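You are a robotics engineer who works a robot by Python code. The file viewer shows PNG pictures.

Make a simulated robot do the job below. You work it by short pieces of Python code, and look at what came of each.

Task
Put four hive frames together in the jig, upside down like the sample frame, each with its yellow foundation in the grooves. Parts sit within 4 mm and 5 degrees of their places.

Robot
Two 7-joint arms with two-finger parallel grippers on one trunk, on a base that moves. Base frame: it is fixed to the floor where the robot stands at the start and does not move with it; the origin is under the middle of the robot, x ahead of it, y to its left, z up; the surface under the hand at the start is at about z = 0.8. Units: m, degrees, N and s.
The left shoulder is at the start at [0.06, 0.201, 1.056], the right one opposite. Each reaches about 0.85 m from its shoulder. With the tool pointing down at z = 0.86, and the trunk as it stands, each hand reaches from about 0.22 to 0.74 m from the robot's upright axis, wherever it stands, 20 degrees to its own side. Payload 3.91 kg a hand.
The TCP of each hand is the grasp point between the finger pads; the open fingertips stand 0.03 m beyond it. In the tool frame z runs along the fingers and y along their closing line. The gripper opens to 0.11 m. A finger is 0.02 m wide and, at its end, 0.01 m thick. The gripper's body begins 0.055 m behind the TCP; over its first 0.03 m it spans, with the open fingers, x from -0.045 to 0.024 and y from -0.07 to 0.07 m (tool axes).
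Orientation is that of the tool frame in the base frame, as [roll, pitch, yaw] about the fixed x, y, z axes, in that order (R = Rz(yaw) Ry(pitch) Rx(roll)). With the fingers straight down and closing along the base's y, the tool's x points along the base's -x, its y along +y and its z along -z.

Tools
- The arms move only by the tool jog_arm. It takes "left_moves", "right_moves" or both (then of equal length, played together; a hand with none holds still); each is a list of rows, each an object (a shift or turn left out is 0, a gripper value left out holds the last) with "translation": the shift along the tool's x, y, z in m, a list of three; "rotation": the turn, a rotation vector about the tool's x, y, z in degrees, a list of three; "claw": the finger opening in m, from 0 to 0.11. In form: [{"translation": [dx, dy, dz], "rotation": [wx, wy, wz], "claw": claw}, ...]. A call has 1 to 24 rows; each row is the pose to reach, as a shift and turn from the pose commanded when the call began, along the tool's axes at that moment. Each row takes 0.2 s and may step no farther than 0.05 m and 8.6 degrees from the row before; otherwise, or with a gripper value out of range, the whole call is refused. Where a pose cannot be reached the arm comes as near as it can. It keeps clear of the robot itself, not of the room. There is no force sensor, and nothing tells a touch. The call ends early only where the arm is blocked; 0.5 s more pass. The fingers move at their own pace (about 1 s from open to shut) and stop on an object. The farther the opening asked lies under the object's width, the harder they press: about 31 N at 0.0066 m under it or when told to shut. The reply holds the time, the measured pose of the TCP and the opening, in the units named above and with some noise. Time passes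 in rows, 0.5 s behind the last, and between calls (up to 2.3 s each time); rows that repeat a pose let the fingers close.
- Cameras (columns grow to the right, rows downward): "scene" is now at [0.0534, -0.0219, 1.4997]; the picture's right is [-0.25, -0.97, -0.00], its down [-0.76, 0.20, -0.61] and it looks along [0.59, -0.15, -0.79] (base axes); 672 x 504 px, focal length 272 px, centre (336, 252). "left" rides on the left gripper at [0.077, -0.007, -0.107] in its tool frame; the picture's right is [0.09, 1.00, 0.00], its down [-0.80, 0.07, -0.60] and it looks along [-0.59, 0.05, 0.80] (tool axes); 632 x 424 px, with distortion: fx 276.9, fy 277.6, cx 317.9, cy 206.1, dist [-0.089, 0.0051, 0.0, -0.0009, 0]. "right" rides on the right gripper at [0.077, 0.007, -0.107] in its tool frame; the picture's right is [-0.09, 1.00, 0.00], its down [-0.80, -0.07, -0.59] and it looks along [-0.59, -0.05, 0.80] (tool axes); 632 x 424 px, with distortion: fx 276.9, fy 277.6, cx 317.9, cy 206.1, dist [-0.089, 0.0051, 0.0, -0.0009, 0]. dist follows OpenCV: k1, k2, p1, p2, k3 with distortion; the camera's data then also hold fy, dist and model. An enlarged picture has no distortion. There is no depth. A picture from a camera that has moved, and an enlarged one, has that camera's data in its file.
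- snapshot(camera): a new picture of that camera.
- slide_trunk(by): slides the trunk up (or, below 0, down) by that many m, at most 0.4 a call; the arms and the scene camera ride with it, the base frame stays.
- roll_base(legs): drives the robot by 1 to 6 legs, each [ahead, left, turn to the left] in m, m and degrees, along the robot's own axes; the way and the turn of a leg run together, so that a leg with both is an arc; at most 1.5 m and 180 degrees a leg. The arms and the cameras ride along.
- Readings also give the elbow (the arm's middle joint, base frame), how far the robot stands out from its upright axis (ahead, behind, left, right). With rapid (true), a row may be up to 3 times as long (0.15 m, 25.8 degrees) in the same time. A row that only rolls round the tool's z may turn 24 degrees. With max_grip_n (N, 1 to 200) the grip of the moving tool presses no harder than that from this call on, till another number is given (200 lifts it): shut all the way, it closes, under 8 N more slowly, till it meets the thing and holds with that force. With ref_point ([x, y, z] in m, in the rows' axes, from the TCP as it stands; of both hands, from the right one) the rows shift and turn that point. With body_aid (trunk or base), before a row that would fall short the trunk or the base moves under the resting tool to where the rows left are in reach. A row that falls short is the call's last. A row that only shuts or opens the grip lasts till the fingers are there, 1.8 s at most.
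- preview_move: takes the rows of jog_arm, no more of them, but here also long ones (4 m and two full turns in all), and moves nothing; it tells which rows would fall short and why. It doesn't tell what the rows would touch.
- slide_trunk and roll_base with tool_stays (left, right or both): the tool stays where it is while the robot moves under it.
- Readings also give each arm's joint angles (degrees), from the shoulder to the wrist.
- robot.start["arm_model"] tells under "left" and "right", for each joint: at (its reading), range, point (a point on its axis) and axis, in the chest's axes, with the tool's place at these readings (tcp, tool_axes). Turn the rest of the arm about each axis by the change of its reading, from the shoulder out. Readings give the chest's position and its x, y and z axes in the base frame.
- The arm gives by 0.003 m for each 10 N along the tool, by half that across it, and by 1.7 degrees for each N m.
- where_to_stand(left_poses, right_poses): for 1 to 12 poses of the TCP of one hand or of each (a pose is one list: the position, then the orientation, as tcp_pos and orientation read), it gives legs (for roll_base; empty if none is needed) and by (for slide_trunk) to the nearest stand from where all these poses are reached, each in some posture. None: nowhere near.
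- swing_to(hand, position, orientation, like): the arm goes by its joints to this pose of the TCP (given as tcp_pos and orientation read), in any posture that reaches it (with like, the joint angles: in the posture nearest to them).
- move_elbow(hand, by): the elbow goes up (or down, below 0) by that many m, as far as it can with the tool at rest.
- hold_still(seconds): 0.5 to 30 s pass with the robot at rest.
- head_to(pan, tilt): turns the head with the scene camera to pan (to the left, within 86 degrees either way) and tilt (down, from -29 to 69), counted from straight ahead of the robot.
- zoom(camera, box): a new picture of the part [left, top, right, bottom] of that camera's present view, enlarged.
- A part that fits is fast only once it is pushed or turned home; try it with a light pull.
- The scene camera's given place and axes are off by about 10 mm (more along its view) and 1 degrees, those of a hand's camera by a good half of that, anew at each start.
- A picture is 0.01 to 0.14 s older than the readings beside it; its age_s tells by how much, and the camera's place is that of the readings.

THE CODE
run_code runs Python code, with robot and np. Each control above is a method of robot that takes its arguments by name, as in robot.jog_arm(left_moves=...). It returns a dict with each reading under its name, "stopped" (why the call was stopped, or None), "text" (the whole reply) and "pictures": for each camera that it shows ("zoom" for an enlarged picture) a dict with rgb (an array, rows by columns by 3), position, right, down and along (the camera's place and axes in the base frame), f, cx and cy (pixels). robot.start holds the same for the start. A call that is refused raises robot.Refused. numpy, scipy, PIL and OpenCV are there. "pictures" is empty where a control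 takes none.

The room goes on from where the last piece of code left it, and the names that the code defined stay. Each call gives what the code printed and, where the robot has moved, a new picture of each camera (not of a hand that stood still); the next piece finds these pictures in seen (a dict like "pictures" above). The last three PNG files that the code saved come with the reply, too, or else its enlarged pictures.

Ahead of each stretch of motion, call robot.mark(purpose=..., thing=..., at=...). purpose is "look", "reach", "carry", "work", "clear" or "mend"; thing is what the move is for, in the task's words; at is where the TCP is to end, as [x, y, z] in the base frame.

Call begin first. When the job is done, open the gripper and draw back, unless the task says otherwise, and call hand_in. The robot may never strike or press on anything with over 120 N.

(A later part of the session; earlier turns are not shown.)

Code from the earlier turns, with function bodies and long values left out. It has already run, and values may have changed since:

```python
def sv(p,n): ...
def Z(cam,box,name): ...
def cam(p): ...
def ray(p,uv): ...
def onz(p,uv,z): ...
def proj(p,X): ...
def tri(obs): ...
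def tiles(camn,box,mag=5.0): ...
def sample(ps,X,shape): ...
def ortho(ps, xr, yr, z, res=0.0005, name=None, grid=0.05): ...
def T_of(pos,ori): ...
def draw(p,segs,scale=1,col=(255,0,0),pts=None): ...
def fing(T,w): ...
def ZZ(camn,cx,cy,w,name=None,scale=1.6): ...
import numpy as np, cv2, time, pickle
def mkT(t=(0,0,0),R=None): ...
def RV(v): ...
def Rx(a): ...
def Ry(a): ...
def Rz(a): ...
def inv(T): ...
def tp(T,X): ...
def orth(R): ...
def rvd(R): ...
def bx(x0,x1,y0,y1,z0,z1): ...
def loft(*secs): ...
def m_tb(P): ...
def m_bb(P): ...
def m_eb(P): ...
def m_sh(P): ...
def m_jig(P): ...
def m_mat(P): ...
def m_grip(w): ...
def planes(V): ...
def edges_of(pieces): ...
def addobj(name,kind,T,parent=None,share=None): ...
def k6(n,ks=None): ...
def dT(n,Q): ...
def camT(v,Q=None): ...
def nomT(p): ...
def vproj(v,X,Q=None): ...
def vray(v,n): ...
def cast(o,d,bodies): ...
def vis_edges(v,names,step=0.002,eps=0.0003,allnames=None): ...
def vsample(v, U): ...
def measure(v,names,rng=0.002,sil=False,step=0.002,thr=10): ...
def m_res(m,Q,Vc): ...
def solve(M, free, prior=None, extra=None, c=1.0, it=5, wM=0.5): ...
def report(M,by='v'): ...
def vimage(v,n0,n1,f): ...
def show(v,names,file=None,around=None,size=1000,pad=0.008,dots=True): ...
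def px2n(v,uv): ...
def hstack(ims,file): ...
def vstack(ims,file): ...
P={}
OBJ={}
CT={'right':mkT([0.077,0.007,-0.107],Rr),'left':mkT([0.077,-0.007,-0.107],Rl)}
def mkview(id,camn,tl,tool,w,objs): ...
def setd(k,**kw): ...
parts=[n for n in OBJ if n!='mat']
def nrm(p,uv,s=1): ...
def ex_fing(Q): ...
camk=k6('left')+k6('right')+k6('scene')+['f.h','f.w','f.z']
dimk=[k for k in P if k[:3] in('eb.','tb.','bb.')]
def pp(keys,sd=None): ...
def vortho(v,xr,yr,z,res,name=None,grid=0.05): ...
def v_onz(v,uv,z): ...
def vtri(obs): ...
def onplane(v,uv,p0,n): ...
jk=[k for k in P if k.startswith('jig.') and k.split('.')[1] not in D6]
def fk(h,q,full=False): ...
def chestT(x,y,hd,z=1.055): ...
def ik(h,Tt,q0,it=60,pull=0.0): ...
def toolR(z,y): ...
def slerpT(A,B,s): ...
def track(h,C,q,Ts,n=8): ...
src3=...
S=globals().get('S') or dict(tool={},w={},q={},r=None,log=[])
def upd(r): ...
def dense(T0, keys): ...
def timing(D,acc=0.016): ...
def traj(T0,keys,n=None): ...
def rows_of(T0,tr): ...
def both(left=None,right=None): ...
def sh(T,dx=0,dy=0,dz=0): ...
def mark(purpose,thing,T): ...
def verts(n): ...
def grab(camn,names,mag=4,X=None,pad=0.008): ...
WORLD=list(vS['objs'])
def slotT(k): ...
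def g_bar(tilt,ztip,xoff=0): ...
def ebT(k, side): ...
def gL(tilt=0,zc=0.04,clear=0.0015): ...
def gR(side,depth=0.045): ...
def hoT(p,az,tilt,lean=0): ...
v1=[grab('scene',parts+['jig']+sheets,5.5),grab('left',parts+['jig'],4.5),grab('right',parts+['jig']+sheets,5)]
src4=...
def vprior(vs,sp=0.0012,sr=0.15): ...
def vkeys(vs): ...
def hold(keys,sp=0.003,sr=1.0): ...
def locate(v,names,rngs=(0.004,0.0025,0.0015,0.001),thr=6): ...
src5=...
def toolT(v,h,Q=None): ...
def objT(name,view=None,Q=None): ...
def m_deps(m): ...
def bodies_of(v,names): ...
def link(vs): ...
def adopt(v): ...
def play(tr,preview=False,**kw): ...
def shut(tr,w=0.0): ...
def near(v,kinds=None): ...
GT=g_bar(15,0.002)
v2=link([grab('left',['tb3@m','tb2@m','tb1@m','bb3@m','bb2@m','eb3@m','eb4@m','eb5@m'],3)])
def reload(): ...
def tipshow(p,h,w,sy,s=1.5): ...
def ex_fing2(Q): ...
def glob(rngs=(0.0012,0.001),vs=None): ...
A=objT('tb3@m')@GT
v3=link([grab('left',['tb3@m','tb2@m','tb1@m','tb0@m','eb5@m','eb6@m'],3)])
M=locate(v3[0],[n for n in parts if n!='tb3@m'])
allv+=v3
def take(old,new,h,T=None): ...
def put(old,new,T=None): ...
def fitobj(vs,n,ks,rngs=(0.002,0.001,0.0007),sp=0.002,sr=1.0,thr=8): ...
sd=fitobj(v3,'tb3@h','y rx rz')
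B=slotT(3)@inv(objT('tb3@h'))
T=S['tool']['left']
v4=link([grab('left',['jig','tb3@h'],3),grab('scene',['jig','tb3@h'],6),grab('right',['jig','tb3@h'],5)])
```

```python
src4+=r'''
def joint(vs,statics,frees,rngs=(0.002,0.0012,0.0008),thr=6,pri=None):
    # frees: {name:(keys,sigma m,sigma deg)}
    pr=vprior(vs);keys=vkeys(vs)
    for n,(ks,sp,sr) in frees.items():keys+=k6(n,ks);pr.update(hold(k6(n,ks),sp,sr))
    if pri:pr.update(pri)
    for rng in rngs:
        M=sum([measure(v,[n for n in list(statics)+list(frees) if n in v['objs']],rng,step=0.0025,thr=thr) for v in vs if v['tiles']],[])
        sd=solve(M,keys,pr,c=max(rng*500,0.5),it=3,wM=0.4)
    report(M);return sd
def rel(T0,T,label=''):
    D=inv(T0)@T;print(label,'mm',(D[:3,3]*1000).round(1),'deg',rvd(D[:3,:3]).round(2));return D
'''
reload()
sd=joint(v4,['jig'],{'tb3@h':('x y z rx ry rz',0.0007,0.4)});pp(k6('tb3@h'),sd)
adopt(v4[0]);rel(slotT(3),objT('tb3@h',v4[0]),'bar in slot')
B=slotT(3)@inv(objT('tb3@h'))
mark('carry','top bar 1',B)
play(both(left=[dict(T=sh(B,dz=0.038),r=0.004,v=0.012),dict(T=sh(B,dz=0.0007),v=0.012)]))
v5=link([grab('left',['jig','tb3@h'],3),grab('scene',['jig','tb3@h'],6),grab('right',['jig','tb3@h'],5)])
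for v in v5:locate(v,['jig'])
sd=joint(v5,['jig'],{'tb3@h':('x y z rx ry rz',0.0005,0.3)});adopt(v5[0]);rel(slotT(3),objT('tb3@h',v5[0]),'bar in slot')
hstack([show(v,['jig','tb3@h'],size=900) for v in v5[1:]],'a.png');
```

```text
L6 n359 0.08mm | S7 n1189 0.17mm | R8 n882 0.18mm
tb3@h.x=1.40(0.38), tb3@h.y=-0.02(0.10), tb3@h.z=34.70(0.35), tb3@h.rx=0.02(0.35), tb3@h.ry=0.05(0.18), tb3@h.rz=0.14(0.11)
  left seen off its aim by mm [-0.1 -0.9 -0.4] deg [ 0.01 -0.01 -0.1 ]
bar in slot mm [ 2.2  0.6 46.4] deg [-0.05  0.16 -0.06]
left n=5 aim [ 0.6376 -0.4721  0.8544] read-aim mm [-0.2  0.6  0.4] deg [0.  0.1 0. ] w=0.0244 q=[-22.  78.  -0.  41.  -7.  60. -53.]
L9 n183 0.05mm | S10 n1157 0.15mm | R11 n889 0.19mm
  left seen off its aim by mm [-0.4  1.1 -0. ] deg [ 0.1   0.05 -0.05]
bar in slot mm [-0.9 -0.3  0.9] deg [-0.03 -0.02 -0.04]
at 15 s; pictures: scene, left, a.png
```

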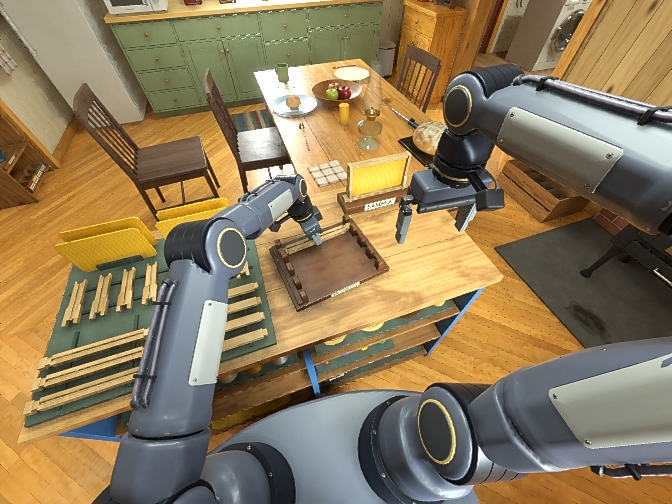

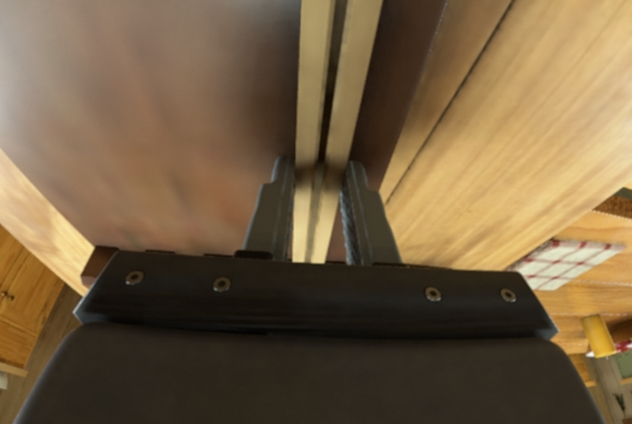

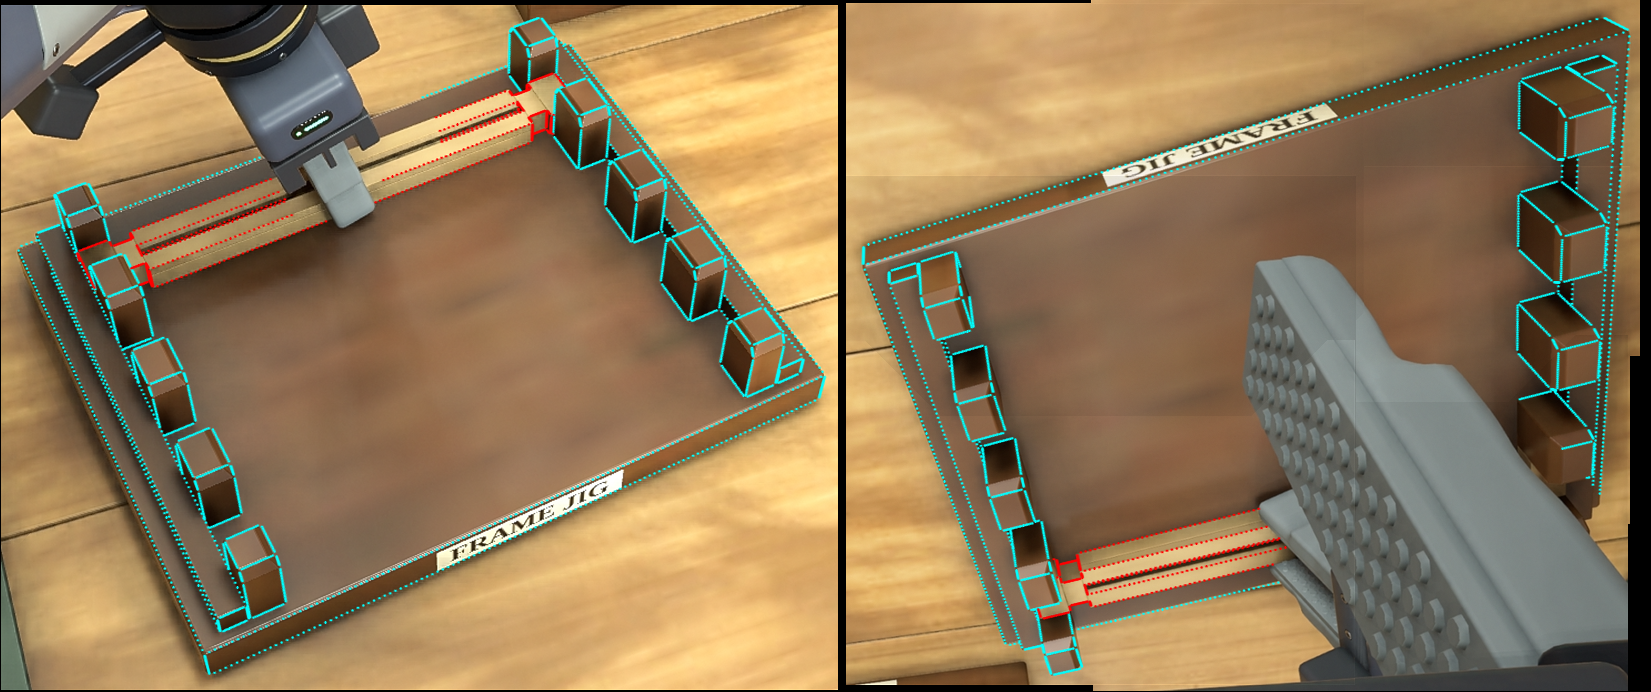

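```python
src3=src3.replace("v=dict(id='%s%d'%(camn[0].upper(),NV[0]),cam=camn,T=nomT(p),","v=dict(id='%s%d'%(camn[0].upper(),NV[0]),cam=camn,Tread=nomT(p),T=nomT(p) if camn=='scene' else slerpT(S['tool'][camn]@CT[camn],nomT(p),0.25),");reload()
def let_go(h,w): return [(S['tool'][h].copy(),w)]
def tb_next(k,prev):
    put('tb%d@h'%prev,'tb%d@j'%prev);P['tb%d@j.z'%prev]=P['jig.z']
    T=S['tool']['left'];A=objT('tb%d@m'%k)@GT
    mark('reach','top bar %d'%(4-k),A)
    play({'left':let_go('left',0.04)+traj(T,[dict(T=sh(T,dz=0.075),r=0.05,v=0.035),dict(T=sh(A,dz=0.075),r=0.03),dict(T=sh(A,dz=0.05),v=0.03)])})
    names=[n for n in WORLD if n.endswith('@m') and OBJ[n]['kind']!='sh']
    v=link([grab('left',[n for n in names if n[:2]=='tb' or n in('eb3@m','eb4@m','eb5@m','eb6@m','bb1@m','bb2@m','bb3@m','bb0@m')],3),grab('scene',['jig'],6)])
    report(locate(v[0],names));adopt(v[0])
    locate(v[1],['jig']);joint(v[1:],['jig'],{'tb%d@j'%prev:('x y rz',0.001,0.3)});rel(slotT(prev),objT('tb%d@j'%prev),'placed bar')
    return v
v6=tb_next(2,3)
hstack([show(v6[0],[n for n in WORLD if n.endswith('@m') and n[:2]!='sh'],around=tp(S['tool']['left'],[[0.07,-0.1,0.07],[0.07,0.1,0.07],[-0.12,0.1,0.07],[-0.12,-0.1,0.07]]),size=800),show(v6[1],['jig','tb3@j'],size=800)],'a.png')
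```

```text
left n=19 aim [0.5362 0.1384 0.9006] read-aim mm [-1.1  0.7 -2.7] deg [-0.  -0.4  0.3] w=0.0403 q=[  39.   33.   -2.   80.   -2.   62. -125.]
L12 n1464 0.08mm
  left seen off its aim by mm [-2.8  1.8 -3. ] deg [-0.05 -0.37  0.28]
S13 n1223 0.14mm
placed bar mm [-0.6  0.1  0. ] deg [-0.03 -0.02 -0.01]
at 20 s; pictures: scene, left, a.png
```

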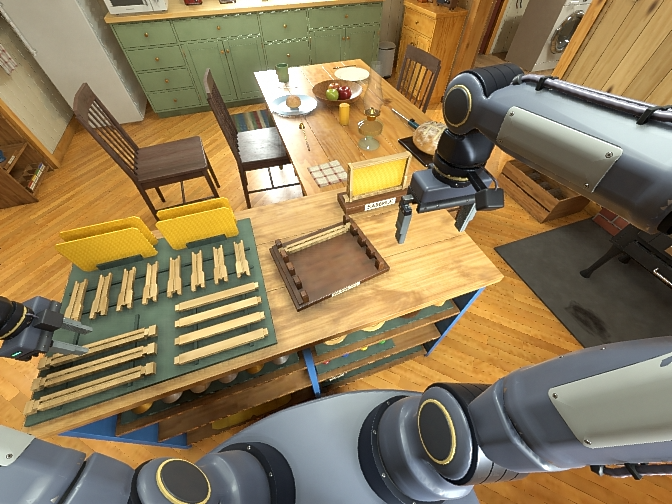

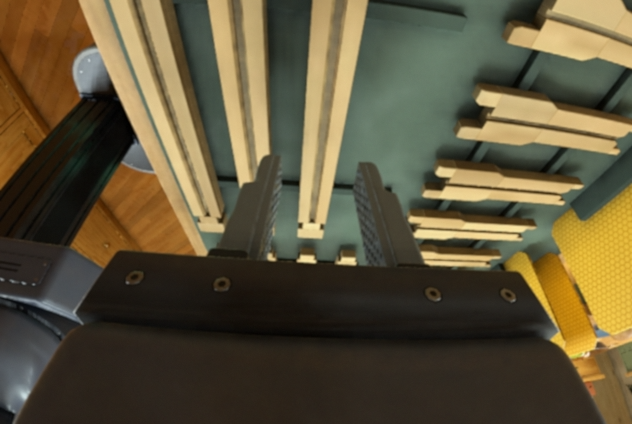

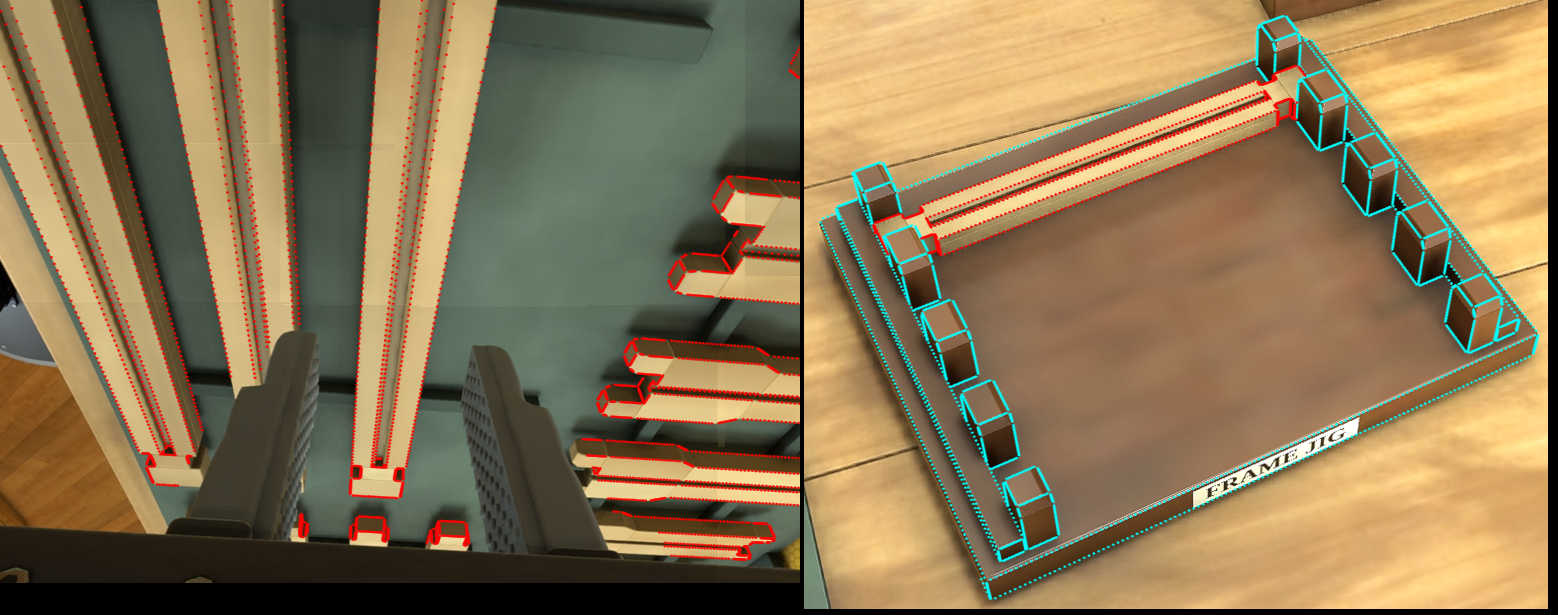

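```python
src5+=r'''
def cmdT(h):
    ob=S['obs'][h];C0=ob[-1][1]@inv(ob[-1][0])
    def f(x):
        r=[]
        for D,T,w in ob[-40:]:
            A=C0@mkT(x[:3],RV(x[3:]))@D;r+=list((A[:3,3]-T[:3,3])/0.001*w)+list(rvd(A[:3,:3]@T[:3,:3].T)/0.25*w)
        return r
    x=least_squares(f,np.zeros(6),x_scale=0.001,loss='soft_l1').x;return C0@mkT(x[:3],RV(x[3:]))@S['D'][h]
def adopt(v):
    h=v['cam'];T=toolT(v,h);G=S['tool'][h];S['obs'][h].append((S['D'][h].copy(),T.copy(),1.0));C=cmdT(h)
    print('  %s seen off aim mm %s deg %s; off cmd mm %s deg %s'%(h,((T[:3,3]-G[:3,3])*1000).round(1),rvd(T[:3,:3]@G[:3,:3].T).round(2),((T[:3,3]-C[:3,3])*1000).round(1),rvd(T[:3,:3]@C[:3,:3].T).round(2)));S['tool'][h]=T
def play(tr,preview=False,tol=6,**kw):
    n=max(len(t) for t in tr.values());tr={h:t+[t[-1]]*(n-len(t)) for h,t in tr.items()};a={};Dn={}
    for h,t in tr.items():
        C=cmdT(h);T0=S['tool'][h];et=T0[:3,3]-C[:3,3];er=Rot.from_matrix(T0[:3,:3]@C[:3,:3].T).as_rotvec();t2=[];s=0;Tp=T0
        for T,cl in t:
            s+=max(np.linalg.norm(T[:3,3]-Tp[:3,3]),np.linalg.norm(rvd(T[:3,:3]@Tp[:3,:3].T))*0.003);Tp=T;lam=np.clip(1-(s-0.15)/0.25,0,1)
            t2.append((mkT(T[:3,3]-lam*et,RV(-lam*er)@T[:3,:3]),cl))
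        a[h+'_moves']=rows_of(C,t2);Dn[h]=inv(C)@t2[-1][0]
    if preview:
        r=robot.preview_move(**a);print(n,'rows;',r['text']);return r
    old=dict(S['tool']);r=robot.jog_arm(**a,**kw);upd(r);S['read']=dict(S['tool']);S['tool']=old;bad=False
    for h,t in tr.items():
        T=S['read'][h];G=t[-1][0];e=(T[:3,3]-G[:3,3])*1000;er=rvd(T[:3,:3]@G[:3,:3].T);S['D'][h]=S['D'][h]@Dn[h]
        print('%s n=%d aim %s read-aim mm %s deg %s w=%.4f q=%s'%(h,n,G[:3,3].round(4),e.round(1),er.round(1),S['w'][h],S['q'][h].round(0)))
        if np.abs(e).max()>tol or np.abs(er).max()>tol/3 or r['stopped']:S['tool'][h]=T;bad=True
        else:S['tool'][h]=G.copy()
    if r['stopped']:
        for h in tr:rebase(h)
    if bad:raise RuntimeError('off aim or stopped: '+r['text'])
    return r
def rebase(h): S['D'][h]=np.eye(4);S['obs'][h]=[(np.eye(4),S['tool'][h].copy(),0.5)]
'''
reload()
S['D']={};S['obs']={};rebase('right')
Dc=np.eye(4);S['obs']['left']=[(Dc.copy(),toolT(v3[0],'left'),1)]
for a,b in((v3,v4),(v4,v5),(v5,v6)):
    Dc=Dc@inv(toolT(a[0],'left'))@b[0]['tool']['left'];S['obs']['left'].append((Dc.copy(),toolT(b[0],'left'),1))
S['D']['left']=Dc;C=cmdT('left');C0=C@inv(Dc)
for D_,T,w in S['obs']['left']:
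    A_=C0@D_;print(((T[:3,3]-A_[:3,3])*1000).round(1),rvd(T[:3,:3]@A_[:3,:3].T).round(2))
def tb_carry(k):
    A=objT('tb%d@m'%k)@GT
    mark('reach','top bar %d'%(4-k),A)
    play({'left':shut(traj(S['tool']['left'],[dict(T=sh(A,dz=0.025),r=0.01,v=0.02),dict(T=A,v=0.015)]))})
    assert 0.022<S['w']['left']<0.027
    take('tb%d@m'%k,'tb%d@h'%k,'left');n='tb%d@h'%k
    B=slotT(k)@inv(objT(n));T=S['tool']['left']
    mark('carry','top bar %d'%(4-k),B)
    play(both(left=[dict(T=sh(T,dz=0.075),r=0.05,v=0.035),dict(T=sh(B,dz=0.075),r=0.025),dict(T=sh(B,dz=0.046),v=0.025)]))
    v=link([grab('left',['jig',n],3),grab('scene',['jig',n],6),grab('right',['jig',n],5)]);stat=['jig']+[a for a in WORLD if a.endswith('@j')]
    for w in v:locate(w,stat)
    joint(v,stat,{n:('x y z rx ry rz',0.001,0.4)});adopt(v[0]);rel(slotT(k),objT(n,v[0]),'bar over slot')
    return v
v7=tb_carry(2)
hstack([show(v,['jig','tb2@h','tb3@j'],size=800) for v in v7[1:]],'a.png');
```

```text
[ 0.3  0.2 -0.4] [ 0.01  0.   -0.06]
[ 0.5 -1.4  0.3] [ 0.11  0.11 -0.11]
[ 0.  -0.3  0.3] [ 0.21  0.15 -0.15]
[-1.   1.7 -0.3] [ 0.15 -0.22  0.13]
left n=5 aim [0.5362 0.1384 0.8506] read-aim mm [ 1.5 -1.2  0.4] deg [-0.   0.2  0. ] w=0.0240 q=[  40.   39.   -2.   80.   -2.   57. -126.]
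left n=18 aim [ 0.5856 -0.4744  0.8994] read-aim mm [-0.4  0.8 -1.6] deg [ 0.1  0.  -0.2] w=0.0240 q=[-26.  67.  -0.  57.  -7.  55. -48.]
L14 n425 0.12mm | S15 n1223 0.17mm | R16 n967 0.18mm
  left seen off aim mm [-0.  -0.4 -0.4] deg [ 0.08 -0.08 -0.11]; off cmd mm [ 0.  -0.3 -0.2] deg [ 0.06 -0.05 -0.1 ]
bar over slot mm [ 0.3  0.  45.3] deg [ 0.11  0.26 -0.19]
at 27 s; pictures: scene, left, a.png
```

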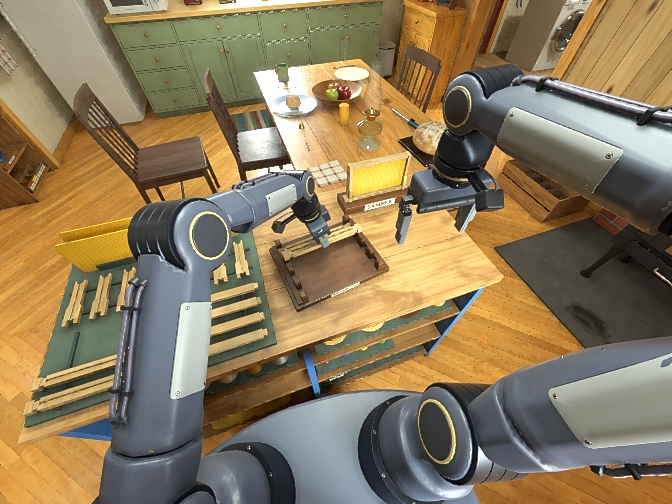

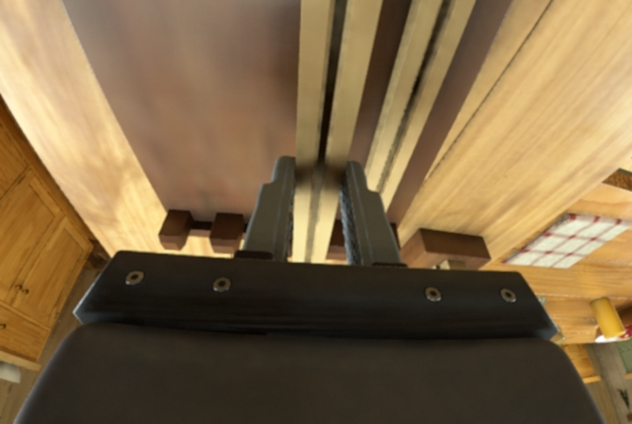

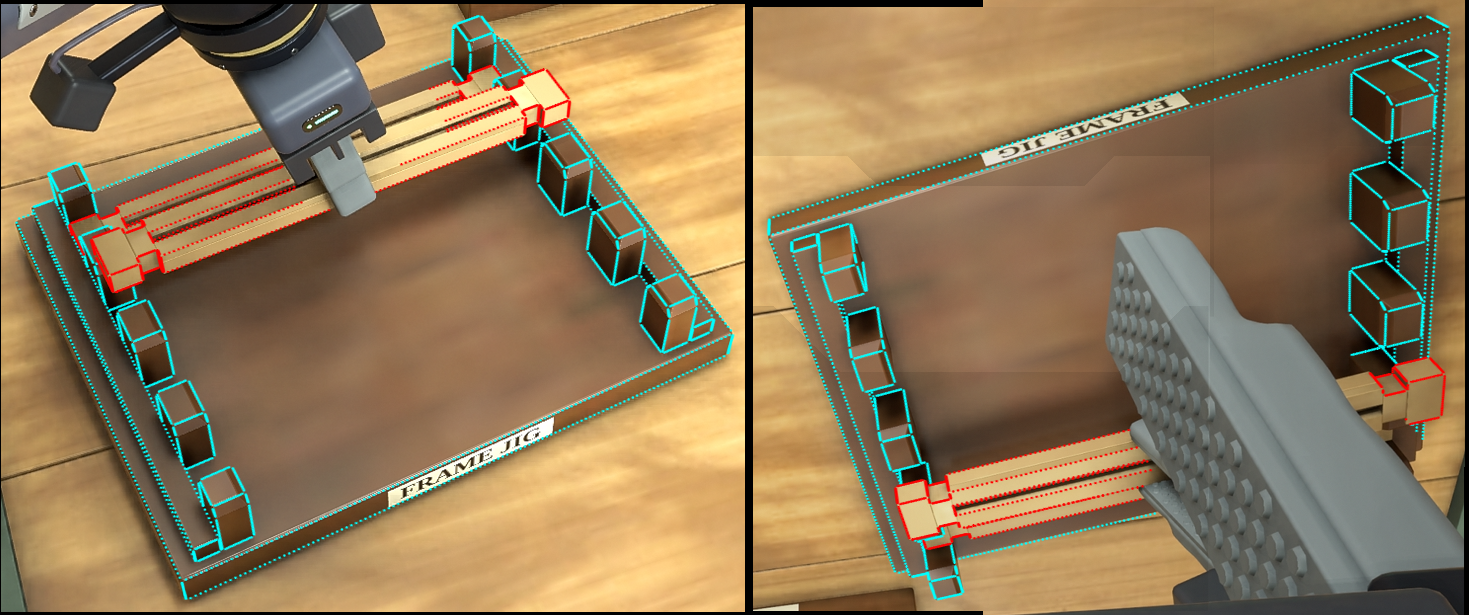

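```python
def tb_lower(k):
    n='tb%d@h'%k;B=slotT(k)@inv(objT(n))
    mark('carry','top bar %d'%(4-k),B)
    play(both(left=[dict(T=sh(B,dz=0.038),r=0.004,v=0.012),dict(T=sh(B,dz=0.0005),v=0.012)]))
    v=link([grab('scene',['jig',n],6),grab('right',['jig',n],5)]);stat=['jig']+[a for a in WORLD if a.endswith('@j')]
    for w in v:locate(w,stat)
    joint(v,stat,{n:('x y z rx ry rz',0.001,0.4)});D=rel(slotT(k),objT(n,v[0]),'bar in slot')
    assert abs(D[2,3])<0.0025 and np.abs(rvd(D[:3,:3])).max()<1.0
    return v
v8=tb_lower(2);v9=tb_next(1,2);v10=tb_carry(1)
hstack([show(v,['jig','tb1@h','tb2@j','tb3@j'],size=700) for v in v10[1:]],'a.png');
```

```text
left n=5 aim [ 0.5856 -0.4744  0.8542] read-aim mm [ 0.9  0.1 -0.2] deg [-0.1  0.2  0.2] w=0.0240 q=[-25.  71.  -0.  58.  -8.  50. -48.]
S17 n1299 0.14mm | R18 n1043 0.16mm
bar in slot mm [0.1 0.3 0.6] deg [ 0.   -0.16  0.16]
left n=19 aim [0.4881 0.1426 0.9006] read-aim mm [ 0.9 -0.9 -0.2] deg [ 0.2 -0.   0.1] w=0.0402 q=[  41.   28.   -4.   89.   -1.   58. -129.]
L19 n1304 0.08mm
  left seen off aim mm [-0.1  0.4 -0.3] deg [0.14 0.   0.07]; off cmd mm [-0.   0.3 -0.3] deg [0.13 0.01 0.06]
S20 n1205 0.13mm
placed bar mm [0.3 0.4 0. ] deg [ 0.   -0.16  0.12]
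left n=5 aim [0.4881 0.1426 0.8506] read-aim mm [0.2 1.3 1.8] deg [0.  0.  0.1] w=0.0246 q=[  43.   34.   -4.   89.   -1.   52. -130.]
left n=18 aim [ 0.5334 -0.4769  0.8994] read-aim mm [-0.7  0.4 -0.1] deg [ 0.2  0.1 -0.1] w=0.0246 q=[-30.  62.  -1.  70.  -7.  48. -43.]
L21 n652 0.08mm | S22 n1386 0.15mm | R23 n1049 0.16mm
  left seen off aim mm [-0.5 -1.7  0. ] deg [0.02 0.07 0.01]; off cmd mm [-0.4 -1.5  0. ] deg [0.02 0.06 0.01]
bar over slot mm [ 2.9 -0.6 45.2] deg [ 0.01 -0.12 -0.1 ]
at 40 s; pictures: scene, left, a.png
```

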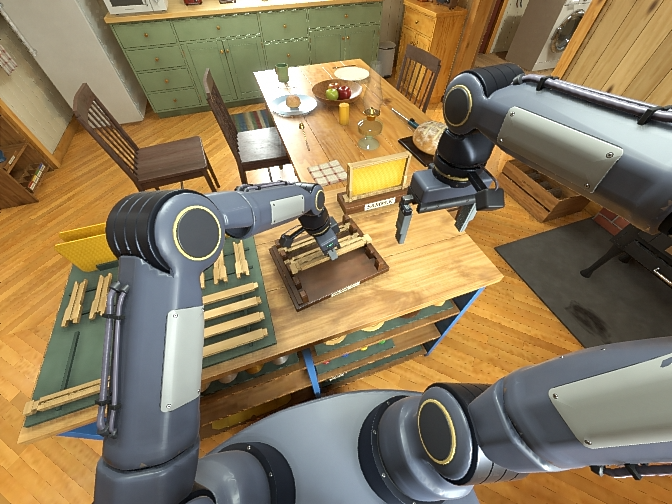

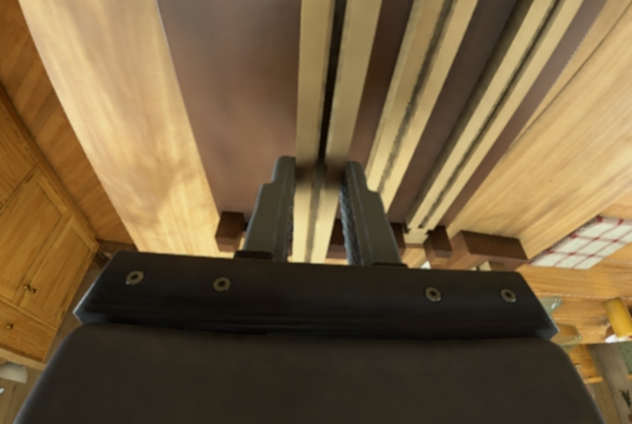

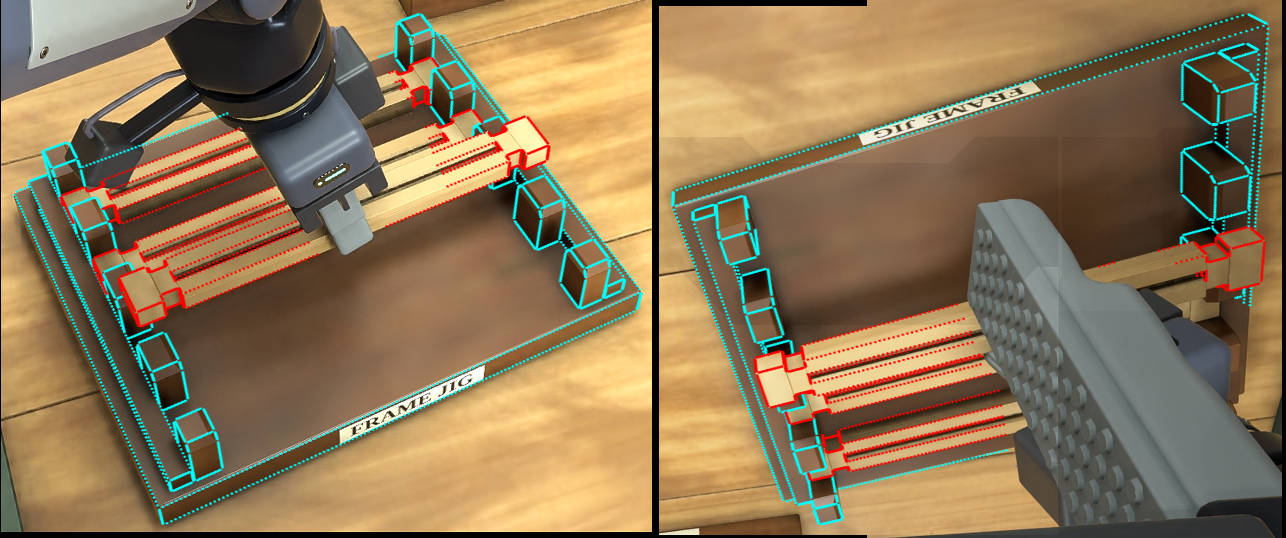

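```python
v11=tb_lower(1);v12=tb_next(0,1);v13=tb_carry(0)
D_=inv(slotT(0))@objT('tb0@h',v13[0]);assert np.abs(D_[:2,3]).max()<0.004
v14=tb_lower(0)
hstack([show(v,['jig','tb0@h','tb1@j','tb2@j','tb3@j'],size=700) for v in v14],'a.png');
```

```text
left n=5 aim [ 0.5334 -0.4758  0.8547] read-aim mm [0.9 2.  5.5] deg [ 0.1  0.1 -0. ] w=0.0246 q=[-29.  66.  -1.  71.  -8.  44. -44.]
S24 n1283 0.16mm | R25 n1041 0.18mm
bar in slot mm [-0.3  0.5  0.7] deg [-0.01 -0.06  0.22]
left n=19 aim [0.4401 0.1467 0.9006] read-aim mm [ 2.1 -0.2 -0.6] deg [-0.1  0.   0.1] w=0.0402 q=[  44.   23.   -6.   97.   -0.   56. -134.]
L26 n1096 0.10mm
  left seen off aim mm [ 0.4  1.6 -0.1] deg [-0.04  0.08  0.08]; off cmd mm [ 0.3  1.4 -0.1] deg [-0.04  0.07  0.09]
S27 n1053 0.19mm
placed bar mm [-0.   0.9  0. ] deg [-0.01 -0.06  0.28]
left n=5 aim [0.4401 0.1467 0.8506] read-aim mm [ 0.6 -2.6  0.4] deg [ 0.3 -0.   0. ] w=0.0239 q=[  44.   29.   -8.   98.    2.   48. -136.]
left n=18 aim [ 0.4812 -0.4794  0.8994] read-aim mm [-0.4  0.2  0.1] deg [ 0.2 -0.2  0. ] w=0.0239 q=[-34.  58.  -0.  81. -10.  42. -37.]
L28 n757 0.09mm | S29 n1405 0.18mm | R30 n1015 0.16mm
  left seen off aim mm [-0.  -1.3 -0.3] deg [ 0.05 -0.16 -0.05]; off cmd mm [-0.  -1.1 -0.2] deg [ 0.04 -0.14 -0.05]
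bar over slot mm [ 1.4  0.1 45.8] deg [ 0.21 -0.17 -0.11]
left n=5 aim [ 0.4812 -0.4794  0.8538] read-aim mm [-0.8  2.3  5.6] deg [ 0.4  0.1 -0.1] w=0.0239 q=[-33.  62.  -0.  81. -10.  38. -37.]
S31 n1297 0.19mm | R32 n1022 0.21mm
bar in slot mm [-0.6  0.3  0.4] deg [-0.01  0.07  0.13]
at 55 s; pictures: scene, left, a.png
```

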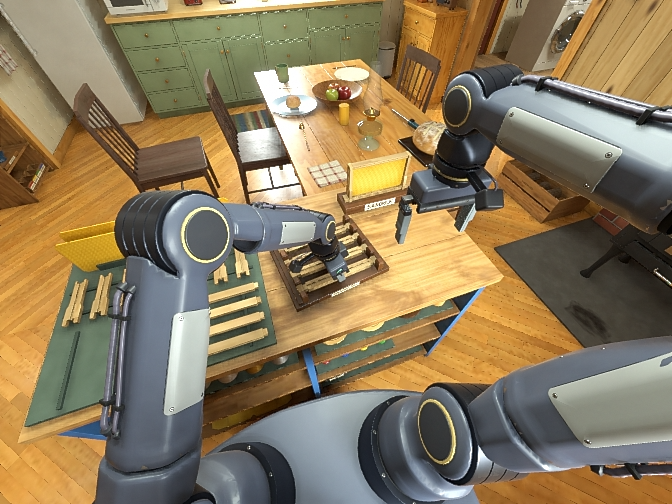

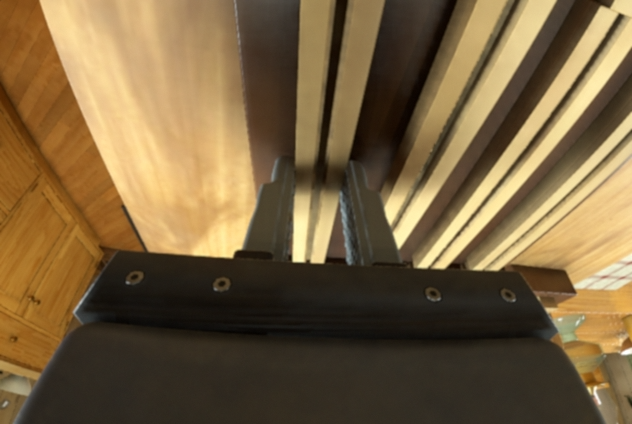

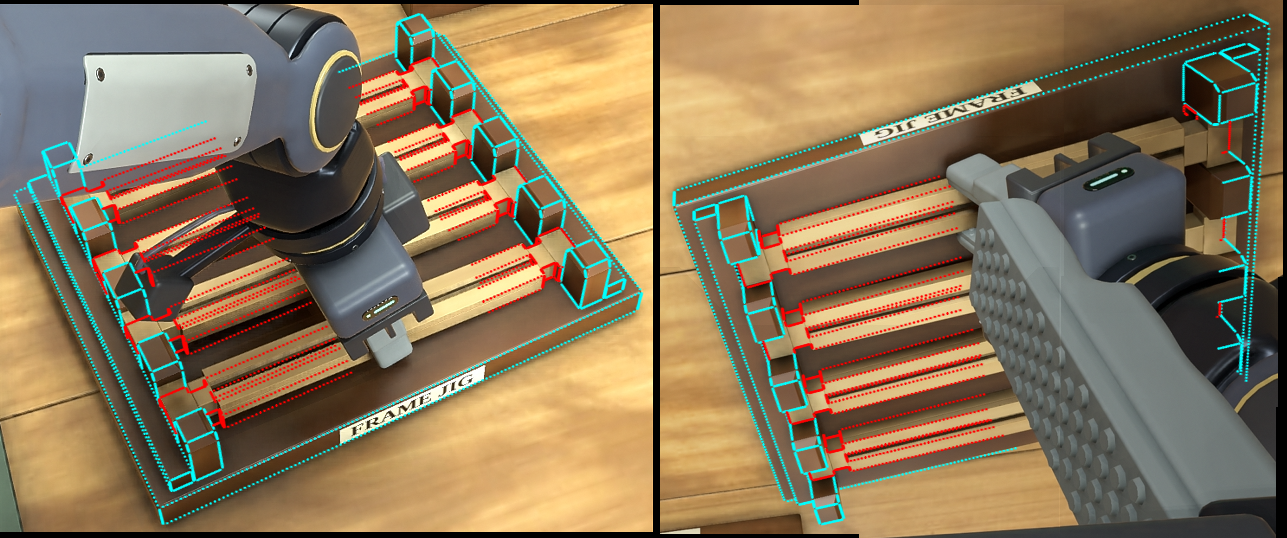

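```python
print(S['r']['text']);print(S['tool']['left'][:3,3],S['read']['left'][:3,3])
v=link([grab('left',['jig','tb0@h','tb1@j','tb2@j','tb3@j'],3)])[0]
print((v['Tread']@inv(CT['left']))[:3,3]);report(locate(v,['jig','tb1@j','tb2@j','tb3@j']));print(toolT(v,'left')[:3,3])
print(S['r']['pictures'].keys(),[ (k,p['age_s']) for k,p in S['r']['pictures'].items()])
show(v,['jig','tb0@h','tb1@j','tb2@j','tb3@j'],'a.png',around=tp(S['tool']['left'],[[0.07,-0.05,0.03],[0.07,0.16,0.03],[-0.08,0.16,0.03],[-0.08,-0.05,0.03]]));
```

```text
time_s: 54.7
left_tcp_pos: [0.4808, -0.4779, 0.8601]
left_orientation: [-180.0, 14.4, 92.7]
left_width: 0.0239
left_joint angles: [-32.6, 62.1, -0.5, 80.9, -10.1, 38.0, -37.4]
left_elbow: [0.3527, -0.2259, 1.2606]
right_tcp_pos: [0.3287, -0.5988, 1.139]
right_orientation: [179.9, -0.1, 170.1]
right_width: 0.1102
right_joint angles: [10.6, -2.4, 16.7, 100.2, -19.3, 84.6, 8.4]
right_elbow: [0.0169, -0.5896, 1.3734]
left joints allow a turn about the tool's z of: [160.0, -250.0]
trunk travel left (down, up): [-0.5, 0.09]
robot x, y, heading: [0.0259, -0.268, -10.0]
stands out: [0.54, 0.287, 0.297, 0.38]
chest position: [0.0282, -0.2717, 1.057]
chest axes: [[0.9846, -0.1746, -0.0009], [0.1746, 0.9846, 0.0006], [0.0008, -0.0008, 1.0]]
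head pan, tilt: [-14.6, 52.1]
[ 0.48117988 -0.4793634   0.85380379] [ 0.48033136 -0.47707635  0.85942611]
[ 0.48033136 -0.47707635  0.85942611]
L33 n240 0.65mm
[ 0.47945041 -0.47909871  0.85792198]
dict_keys([]) []
at 55 s; pictures: a.png
```

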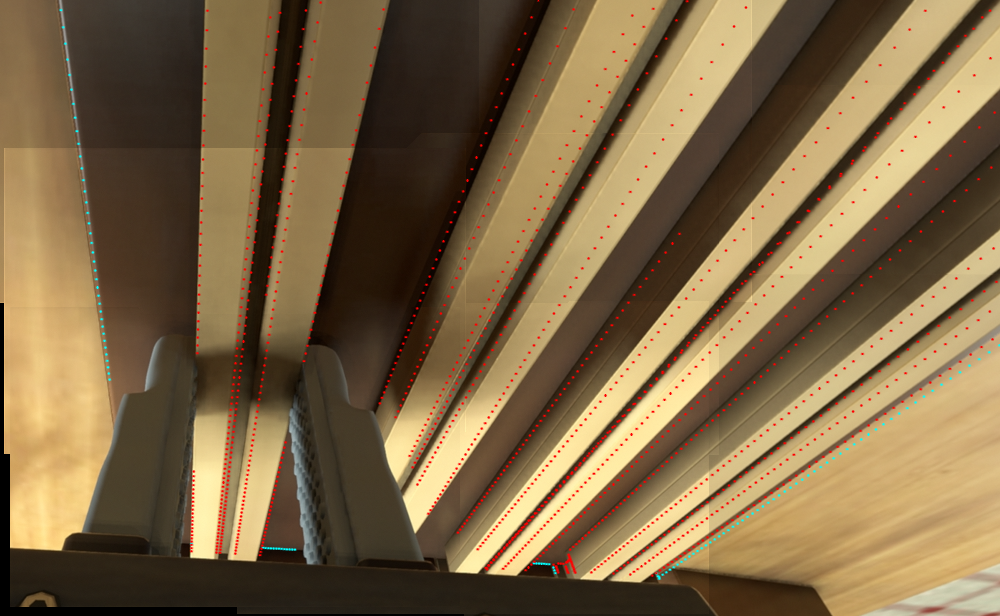

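```python
J=objT('jig');tbs=['tb0@h','tb1@j','tb2@j','tb3@j']
XL=tp(J,[[-0.145,-0.11,0],[-0.08,-0.11,0],[-0.145,0.1,0.04],[-0.08,0.1,0.04]]);XR=XL.copy();XR=tp(J,[[0.145,-0.11,0],[0.08,-0.11,0],[0.145,0.1,0.04],[0.08,0.1,0.04]])
hstack([show(v14[0],tbs,around=XL,size=1000,dots=False),show(v14[0],tbs,around=XR,size=1000,dots=False)],'a.png')
hstack([show(v14[1],tbs,around=XL,size=1000,dots=False),show(v14[1],tbs,around=XR,size=1000,dots=False)],'b.png')
show(v12[1],['jig','tb1@j','tb2@j','tb3@j'],'c.png',size=1400);
```

```text
at 55 s; pictures: a.png, b.png, c.png
```

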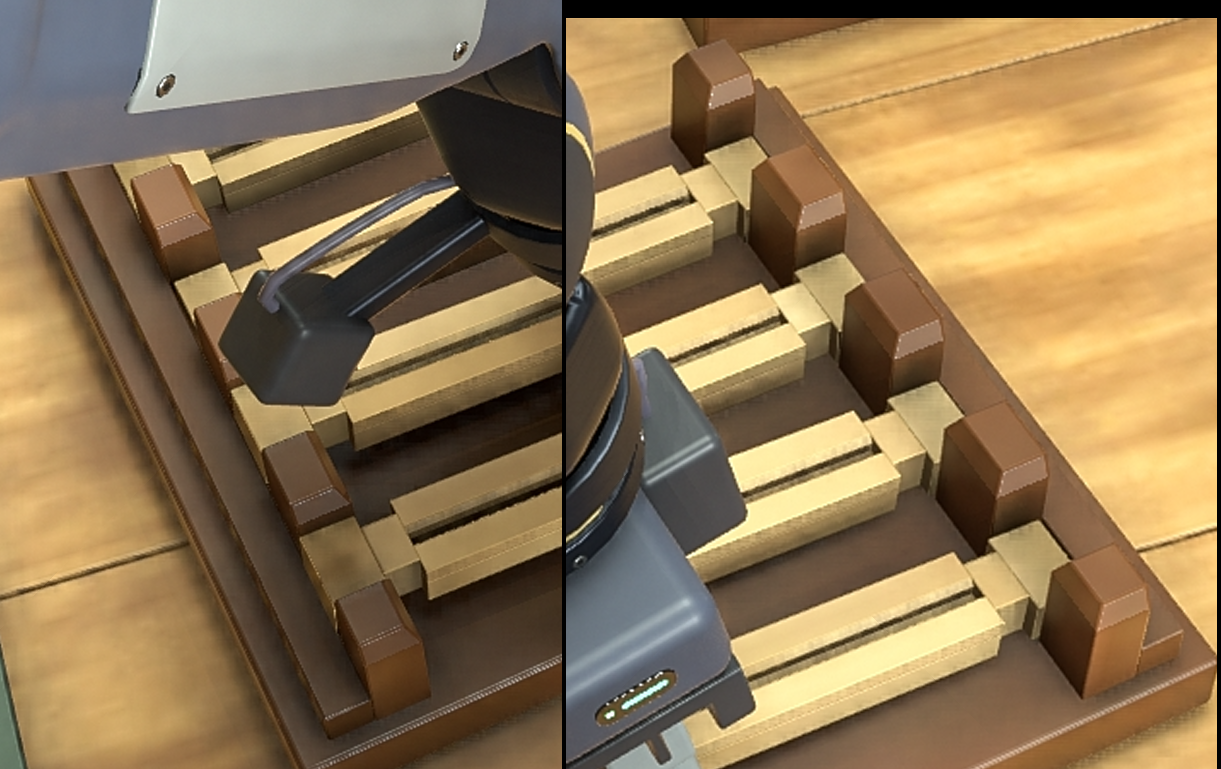

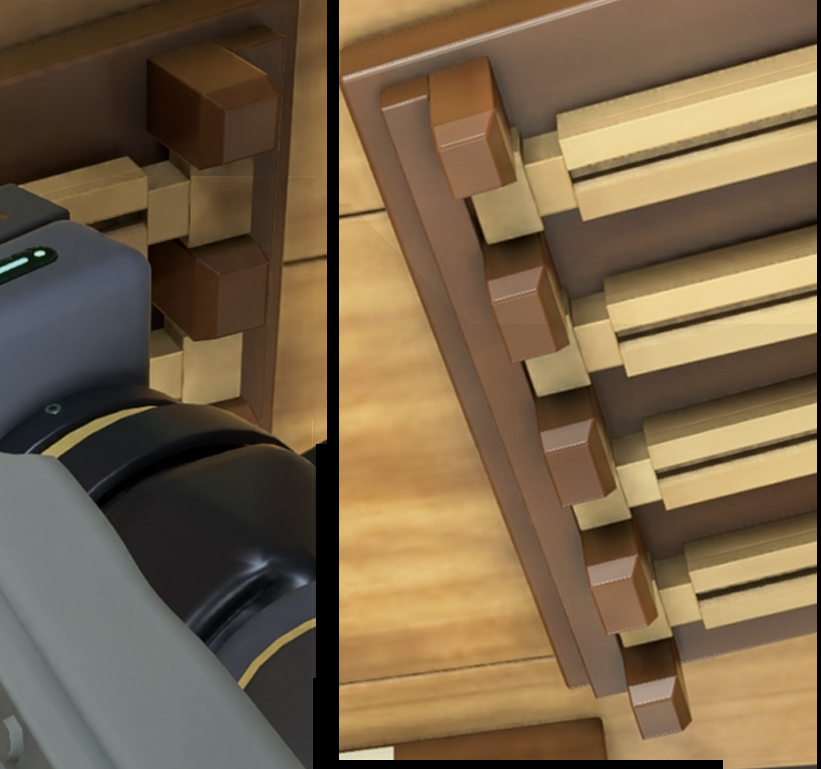

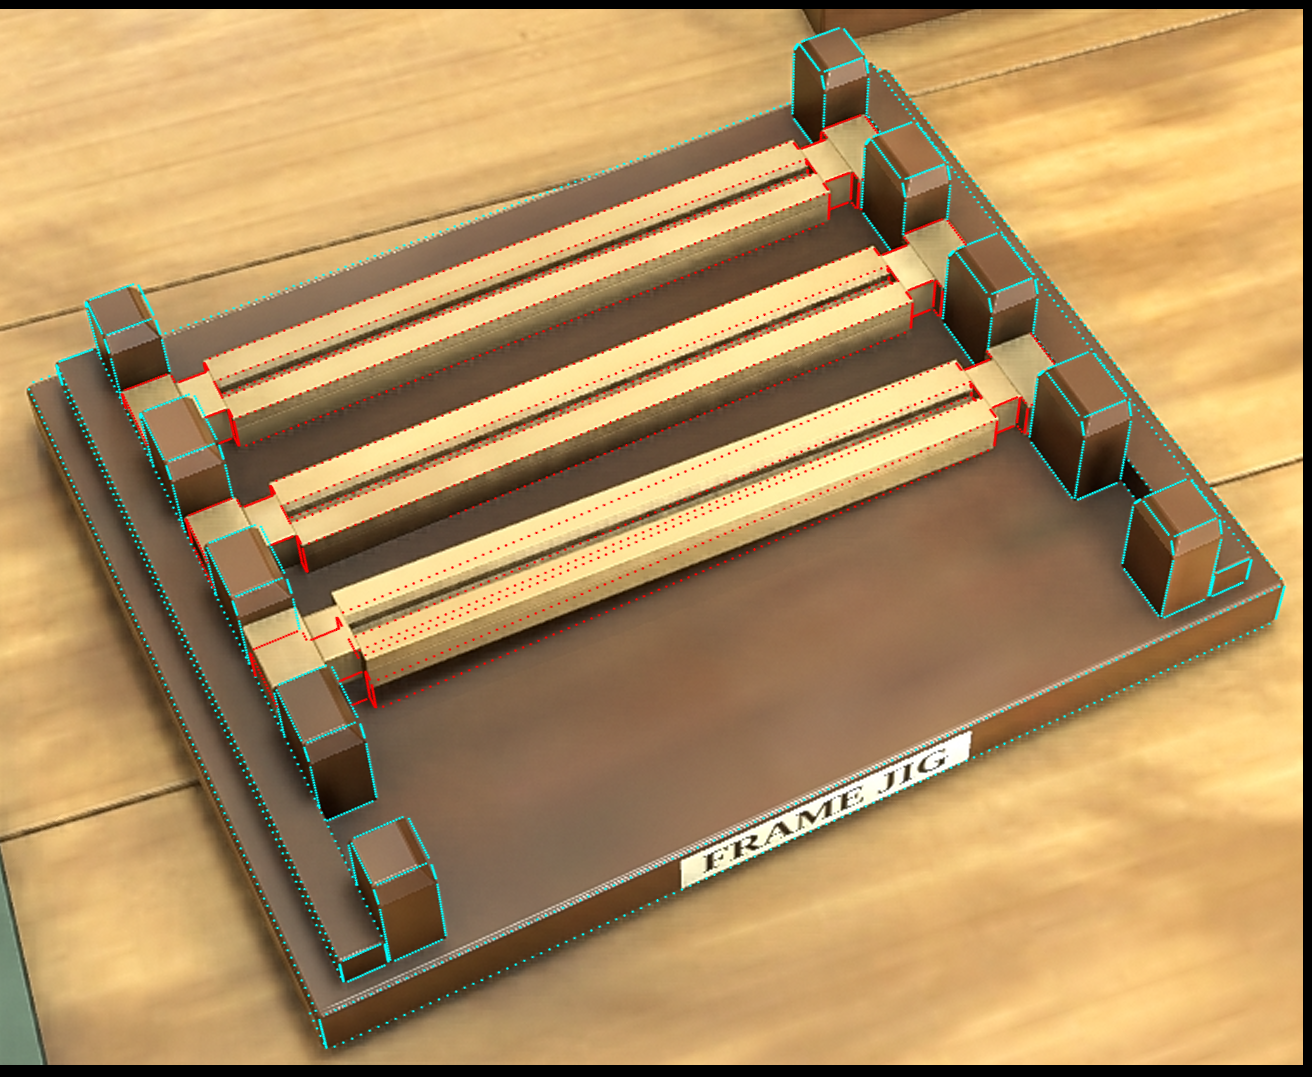

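```python
src4+=r'''
def cover(v,n,rng=0.0008,thr=6,nb=3):
    # share of the visible edge points that find an edge, along the part's length
    e=vis_edges(v,[n],0.002)[n]
    if not len(e['u']):return None
    ok=~np.isnan(vsample(v,e['u'][:,None,:])[:,0,0]);M=measure(v,[n],rng,thr=thr);V=np.vstack(MODELS[OBJ[n]['kind']](P));ax=np.ptp(V,axis=0).argmax();b=np.linspace(V[:,ax].min()-1e-4,V[:,ax].max()+1e-4,nb+1)
    f=lambda m:np.histogram((V[m['i']]*(1-m['t'])+V[m['j']]*m['t'])[:,ax],b)[0]
    a=f({k:e[k][ok] for k in 'ijt'});c=f(M[0]) if M else a*0
    return ' '.join('%d/%d'%(x,y) for x,y in zip(c,a))
'''
reload()
tilt=lambda k:slotT(k)@mkT([-0.001,0,0.006],Ry(2.7))
addobj('tb1@j','tb',tilt(1));addobj('tb0@t','tb',tilt(0))
for w in v14+[v]:w['objs']=[n for n in w['objs'] if n!='tb0@h']+['tb0@t']
rk=['jig.r0','jig.r1','jig.rh','jig.p0','jig.p1']
vs=v14+[v12[1],v]+v13[:1]
sd=joint(vs,['jig'],{'tb1@j':('x y z rx ry rz',0.002,1),'tb0@t':('x y z rx ry rz',0.002,1),'tb2@j':('x y rz',0.001,0.3),'tb3@j':('x y rz',0.001,0.3)},rngs=(0.003,0.002,0.0012,0.0008,0.0007))
for k,n in enumerate(['tb0@t','tb1@j','tb2@j','tb3@j']):rel(slotT(k),objT(n),n);print([cover(w,n) for w in vs if n in w['objs']])
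print(toolT(v,'left')[:3,3]);pp(jk)
nn=['jig','tb0@t','tb1@j','tb2@j','tb3@j']
XL=tp(J,[[-0.145,-0.115,0],[-0.09,-0.115,0],[-0.145,0.02,0.04],[-0.09,0.02,0.04]]);XR=tp(J,[[0.145,-0.115,0],[0.09,-0.115,0],[0.145,0.02,0.04],[0.09,0.02,0.04]])
hstack([show(v14[0],nn,around=XL,size=1100),show(v14[0],nn,around=XR,size=1100)],'a.png')
hstack([show(v14[1],nn,around=XL,size=1100),show(v14[1],nn,around=XR,size=1100)],'b.png')
```

```text
S31 n1430 0.14mm | R32 n1107 0.15mm | S27 n1662 0.11mm | L33 n586 0.05mm | L28 n725 0.07mm
tb0@t mm [-1.5  0.1  5.6] deg [ 0.1   2.48 -0.14]
['143/147 14/14 106/107', '20/20 34/35 136/136', '48/55 55/62 44/44']
tb1@j mm [-1.   0.5  6.1] deg [-0.19  2.52 -0.11]
['115/138 13/14 97/101', '11/11 31/31 125/133', '133/138 86/90 129/132', '76/83 70/72 2/2', '69/69 104/104 9/9']
tb2@j mm [0.4 0.2 0. ] deg [ 0.   -0.16  0.1 ]
['64/124 6/18 93/97', '0/5 33/36 111/117', '123/124 82/90 123/128', '74/77 84/90 50/55', '57/58 90/90 126/129']
tb3@j mm [-0.6 -0.1  0. ] deg [-0.03 -0.02  0.08]
['71/126 2/18 85/97', '0/0 38/38 112/115', '122/125 85/90 112/128', '26/26 75/75 63/65', '48/52 75/75 117/118']
[ 0.48132766 -0.47895065  0.85827871]
jig.L=299.74, jig.W=236.93, jig.H=18.96, jig.r0=127.72, jig.r1=140.38, jig.rw=224.85, jig.rh=11.65, jig.p0=111.31, jig.p1=127.18, jig.pw=25.87, jig.pe=20.89, jig.ph=36.08, jig.pc=2.84, jig.pcz=5.96, jig.pit=52.23
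at 55 s; pictures: a.png, b.png
```

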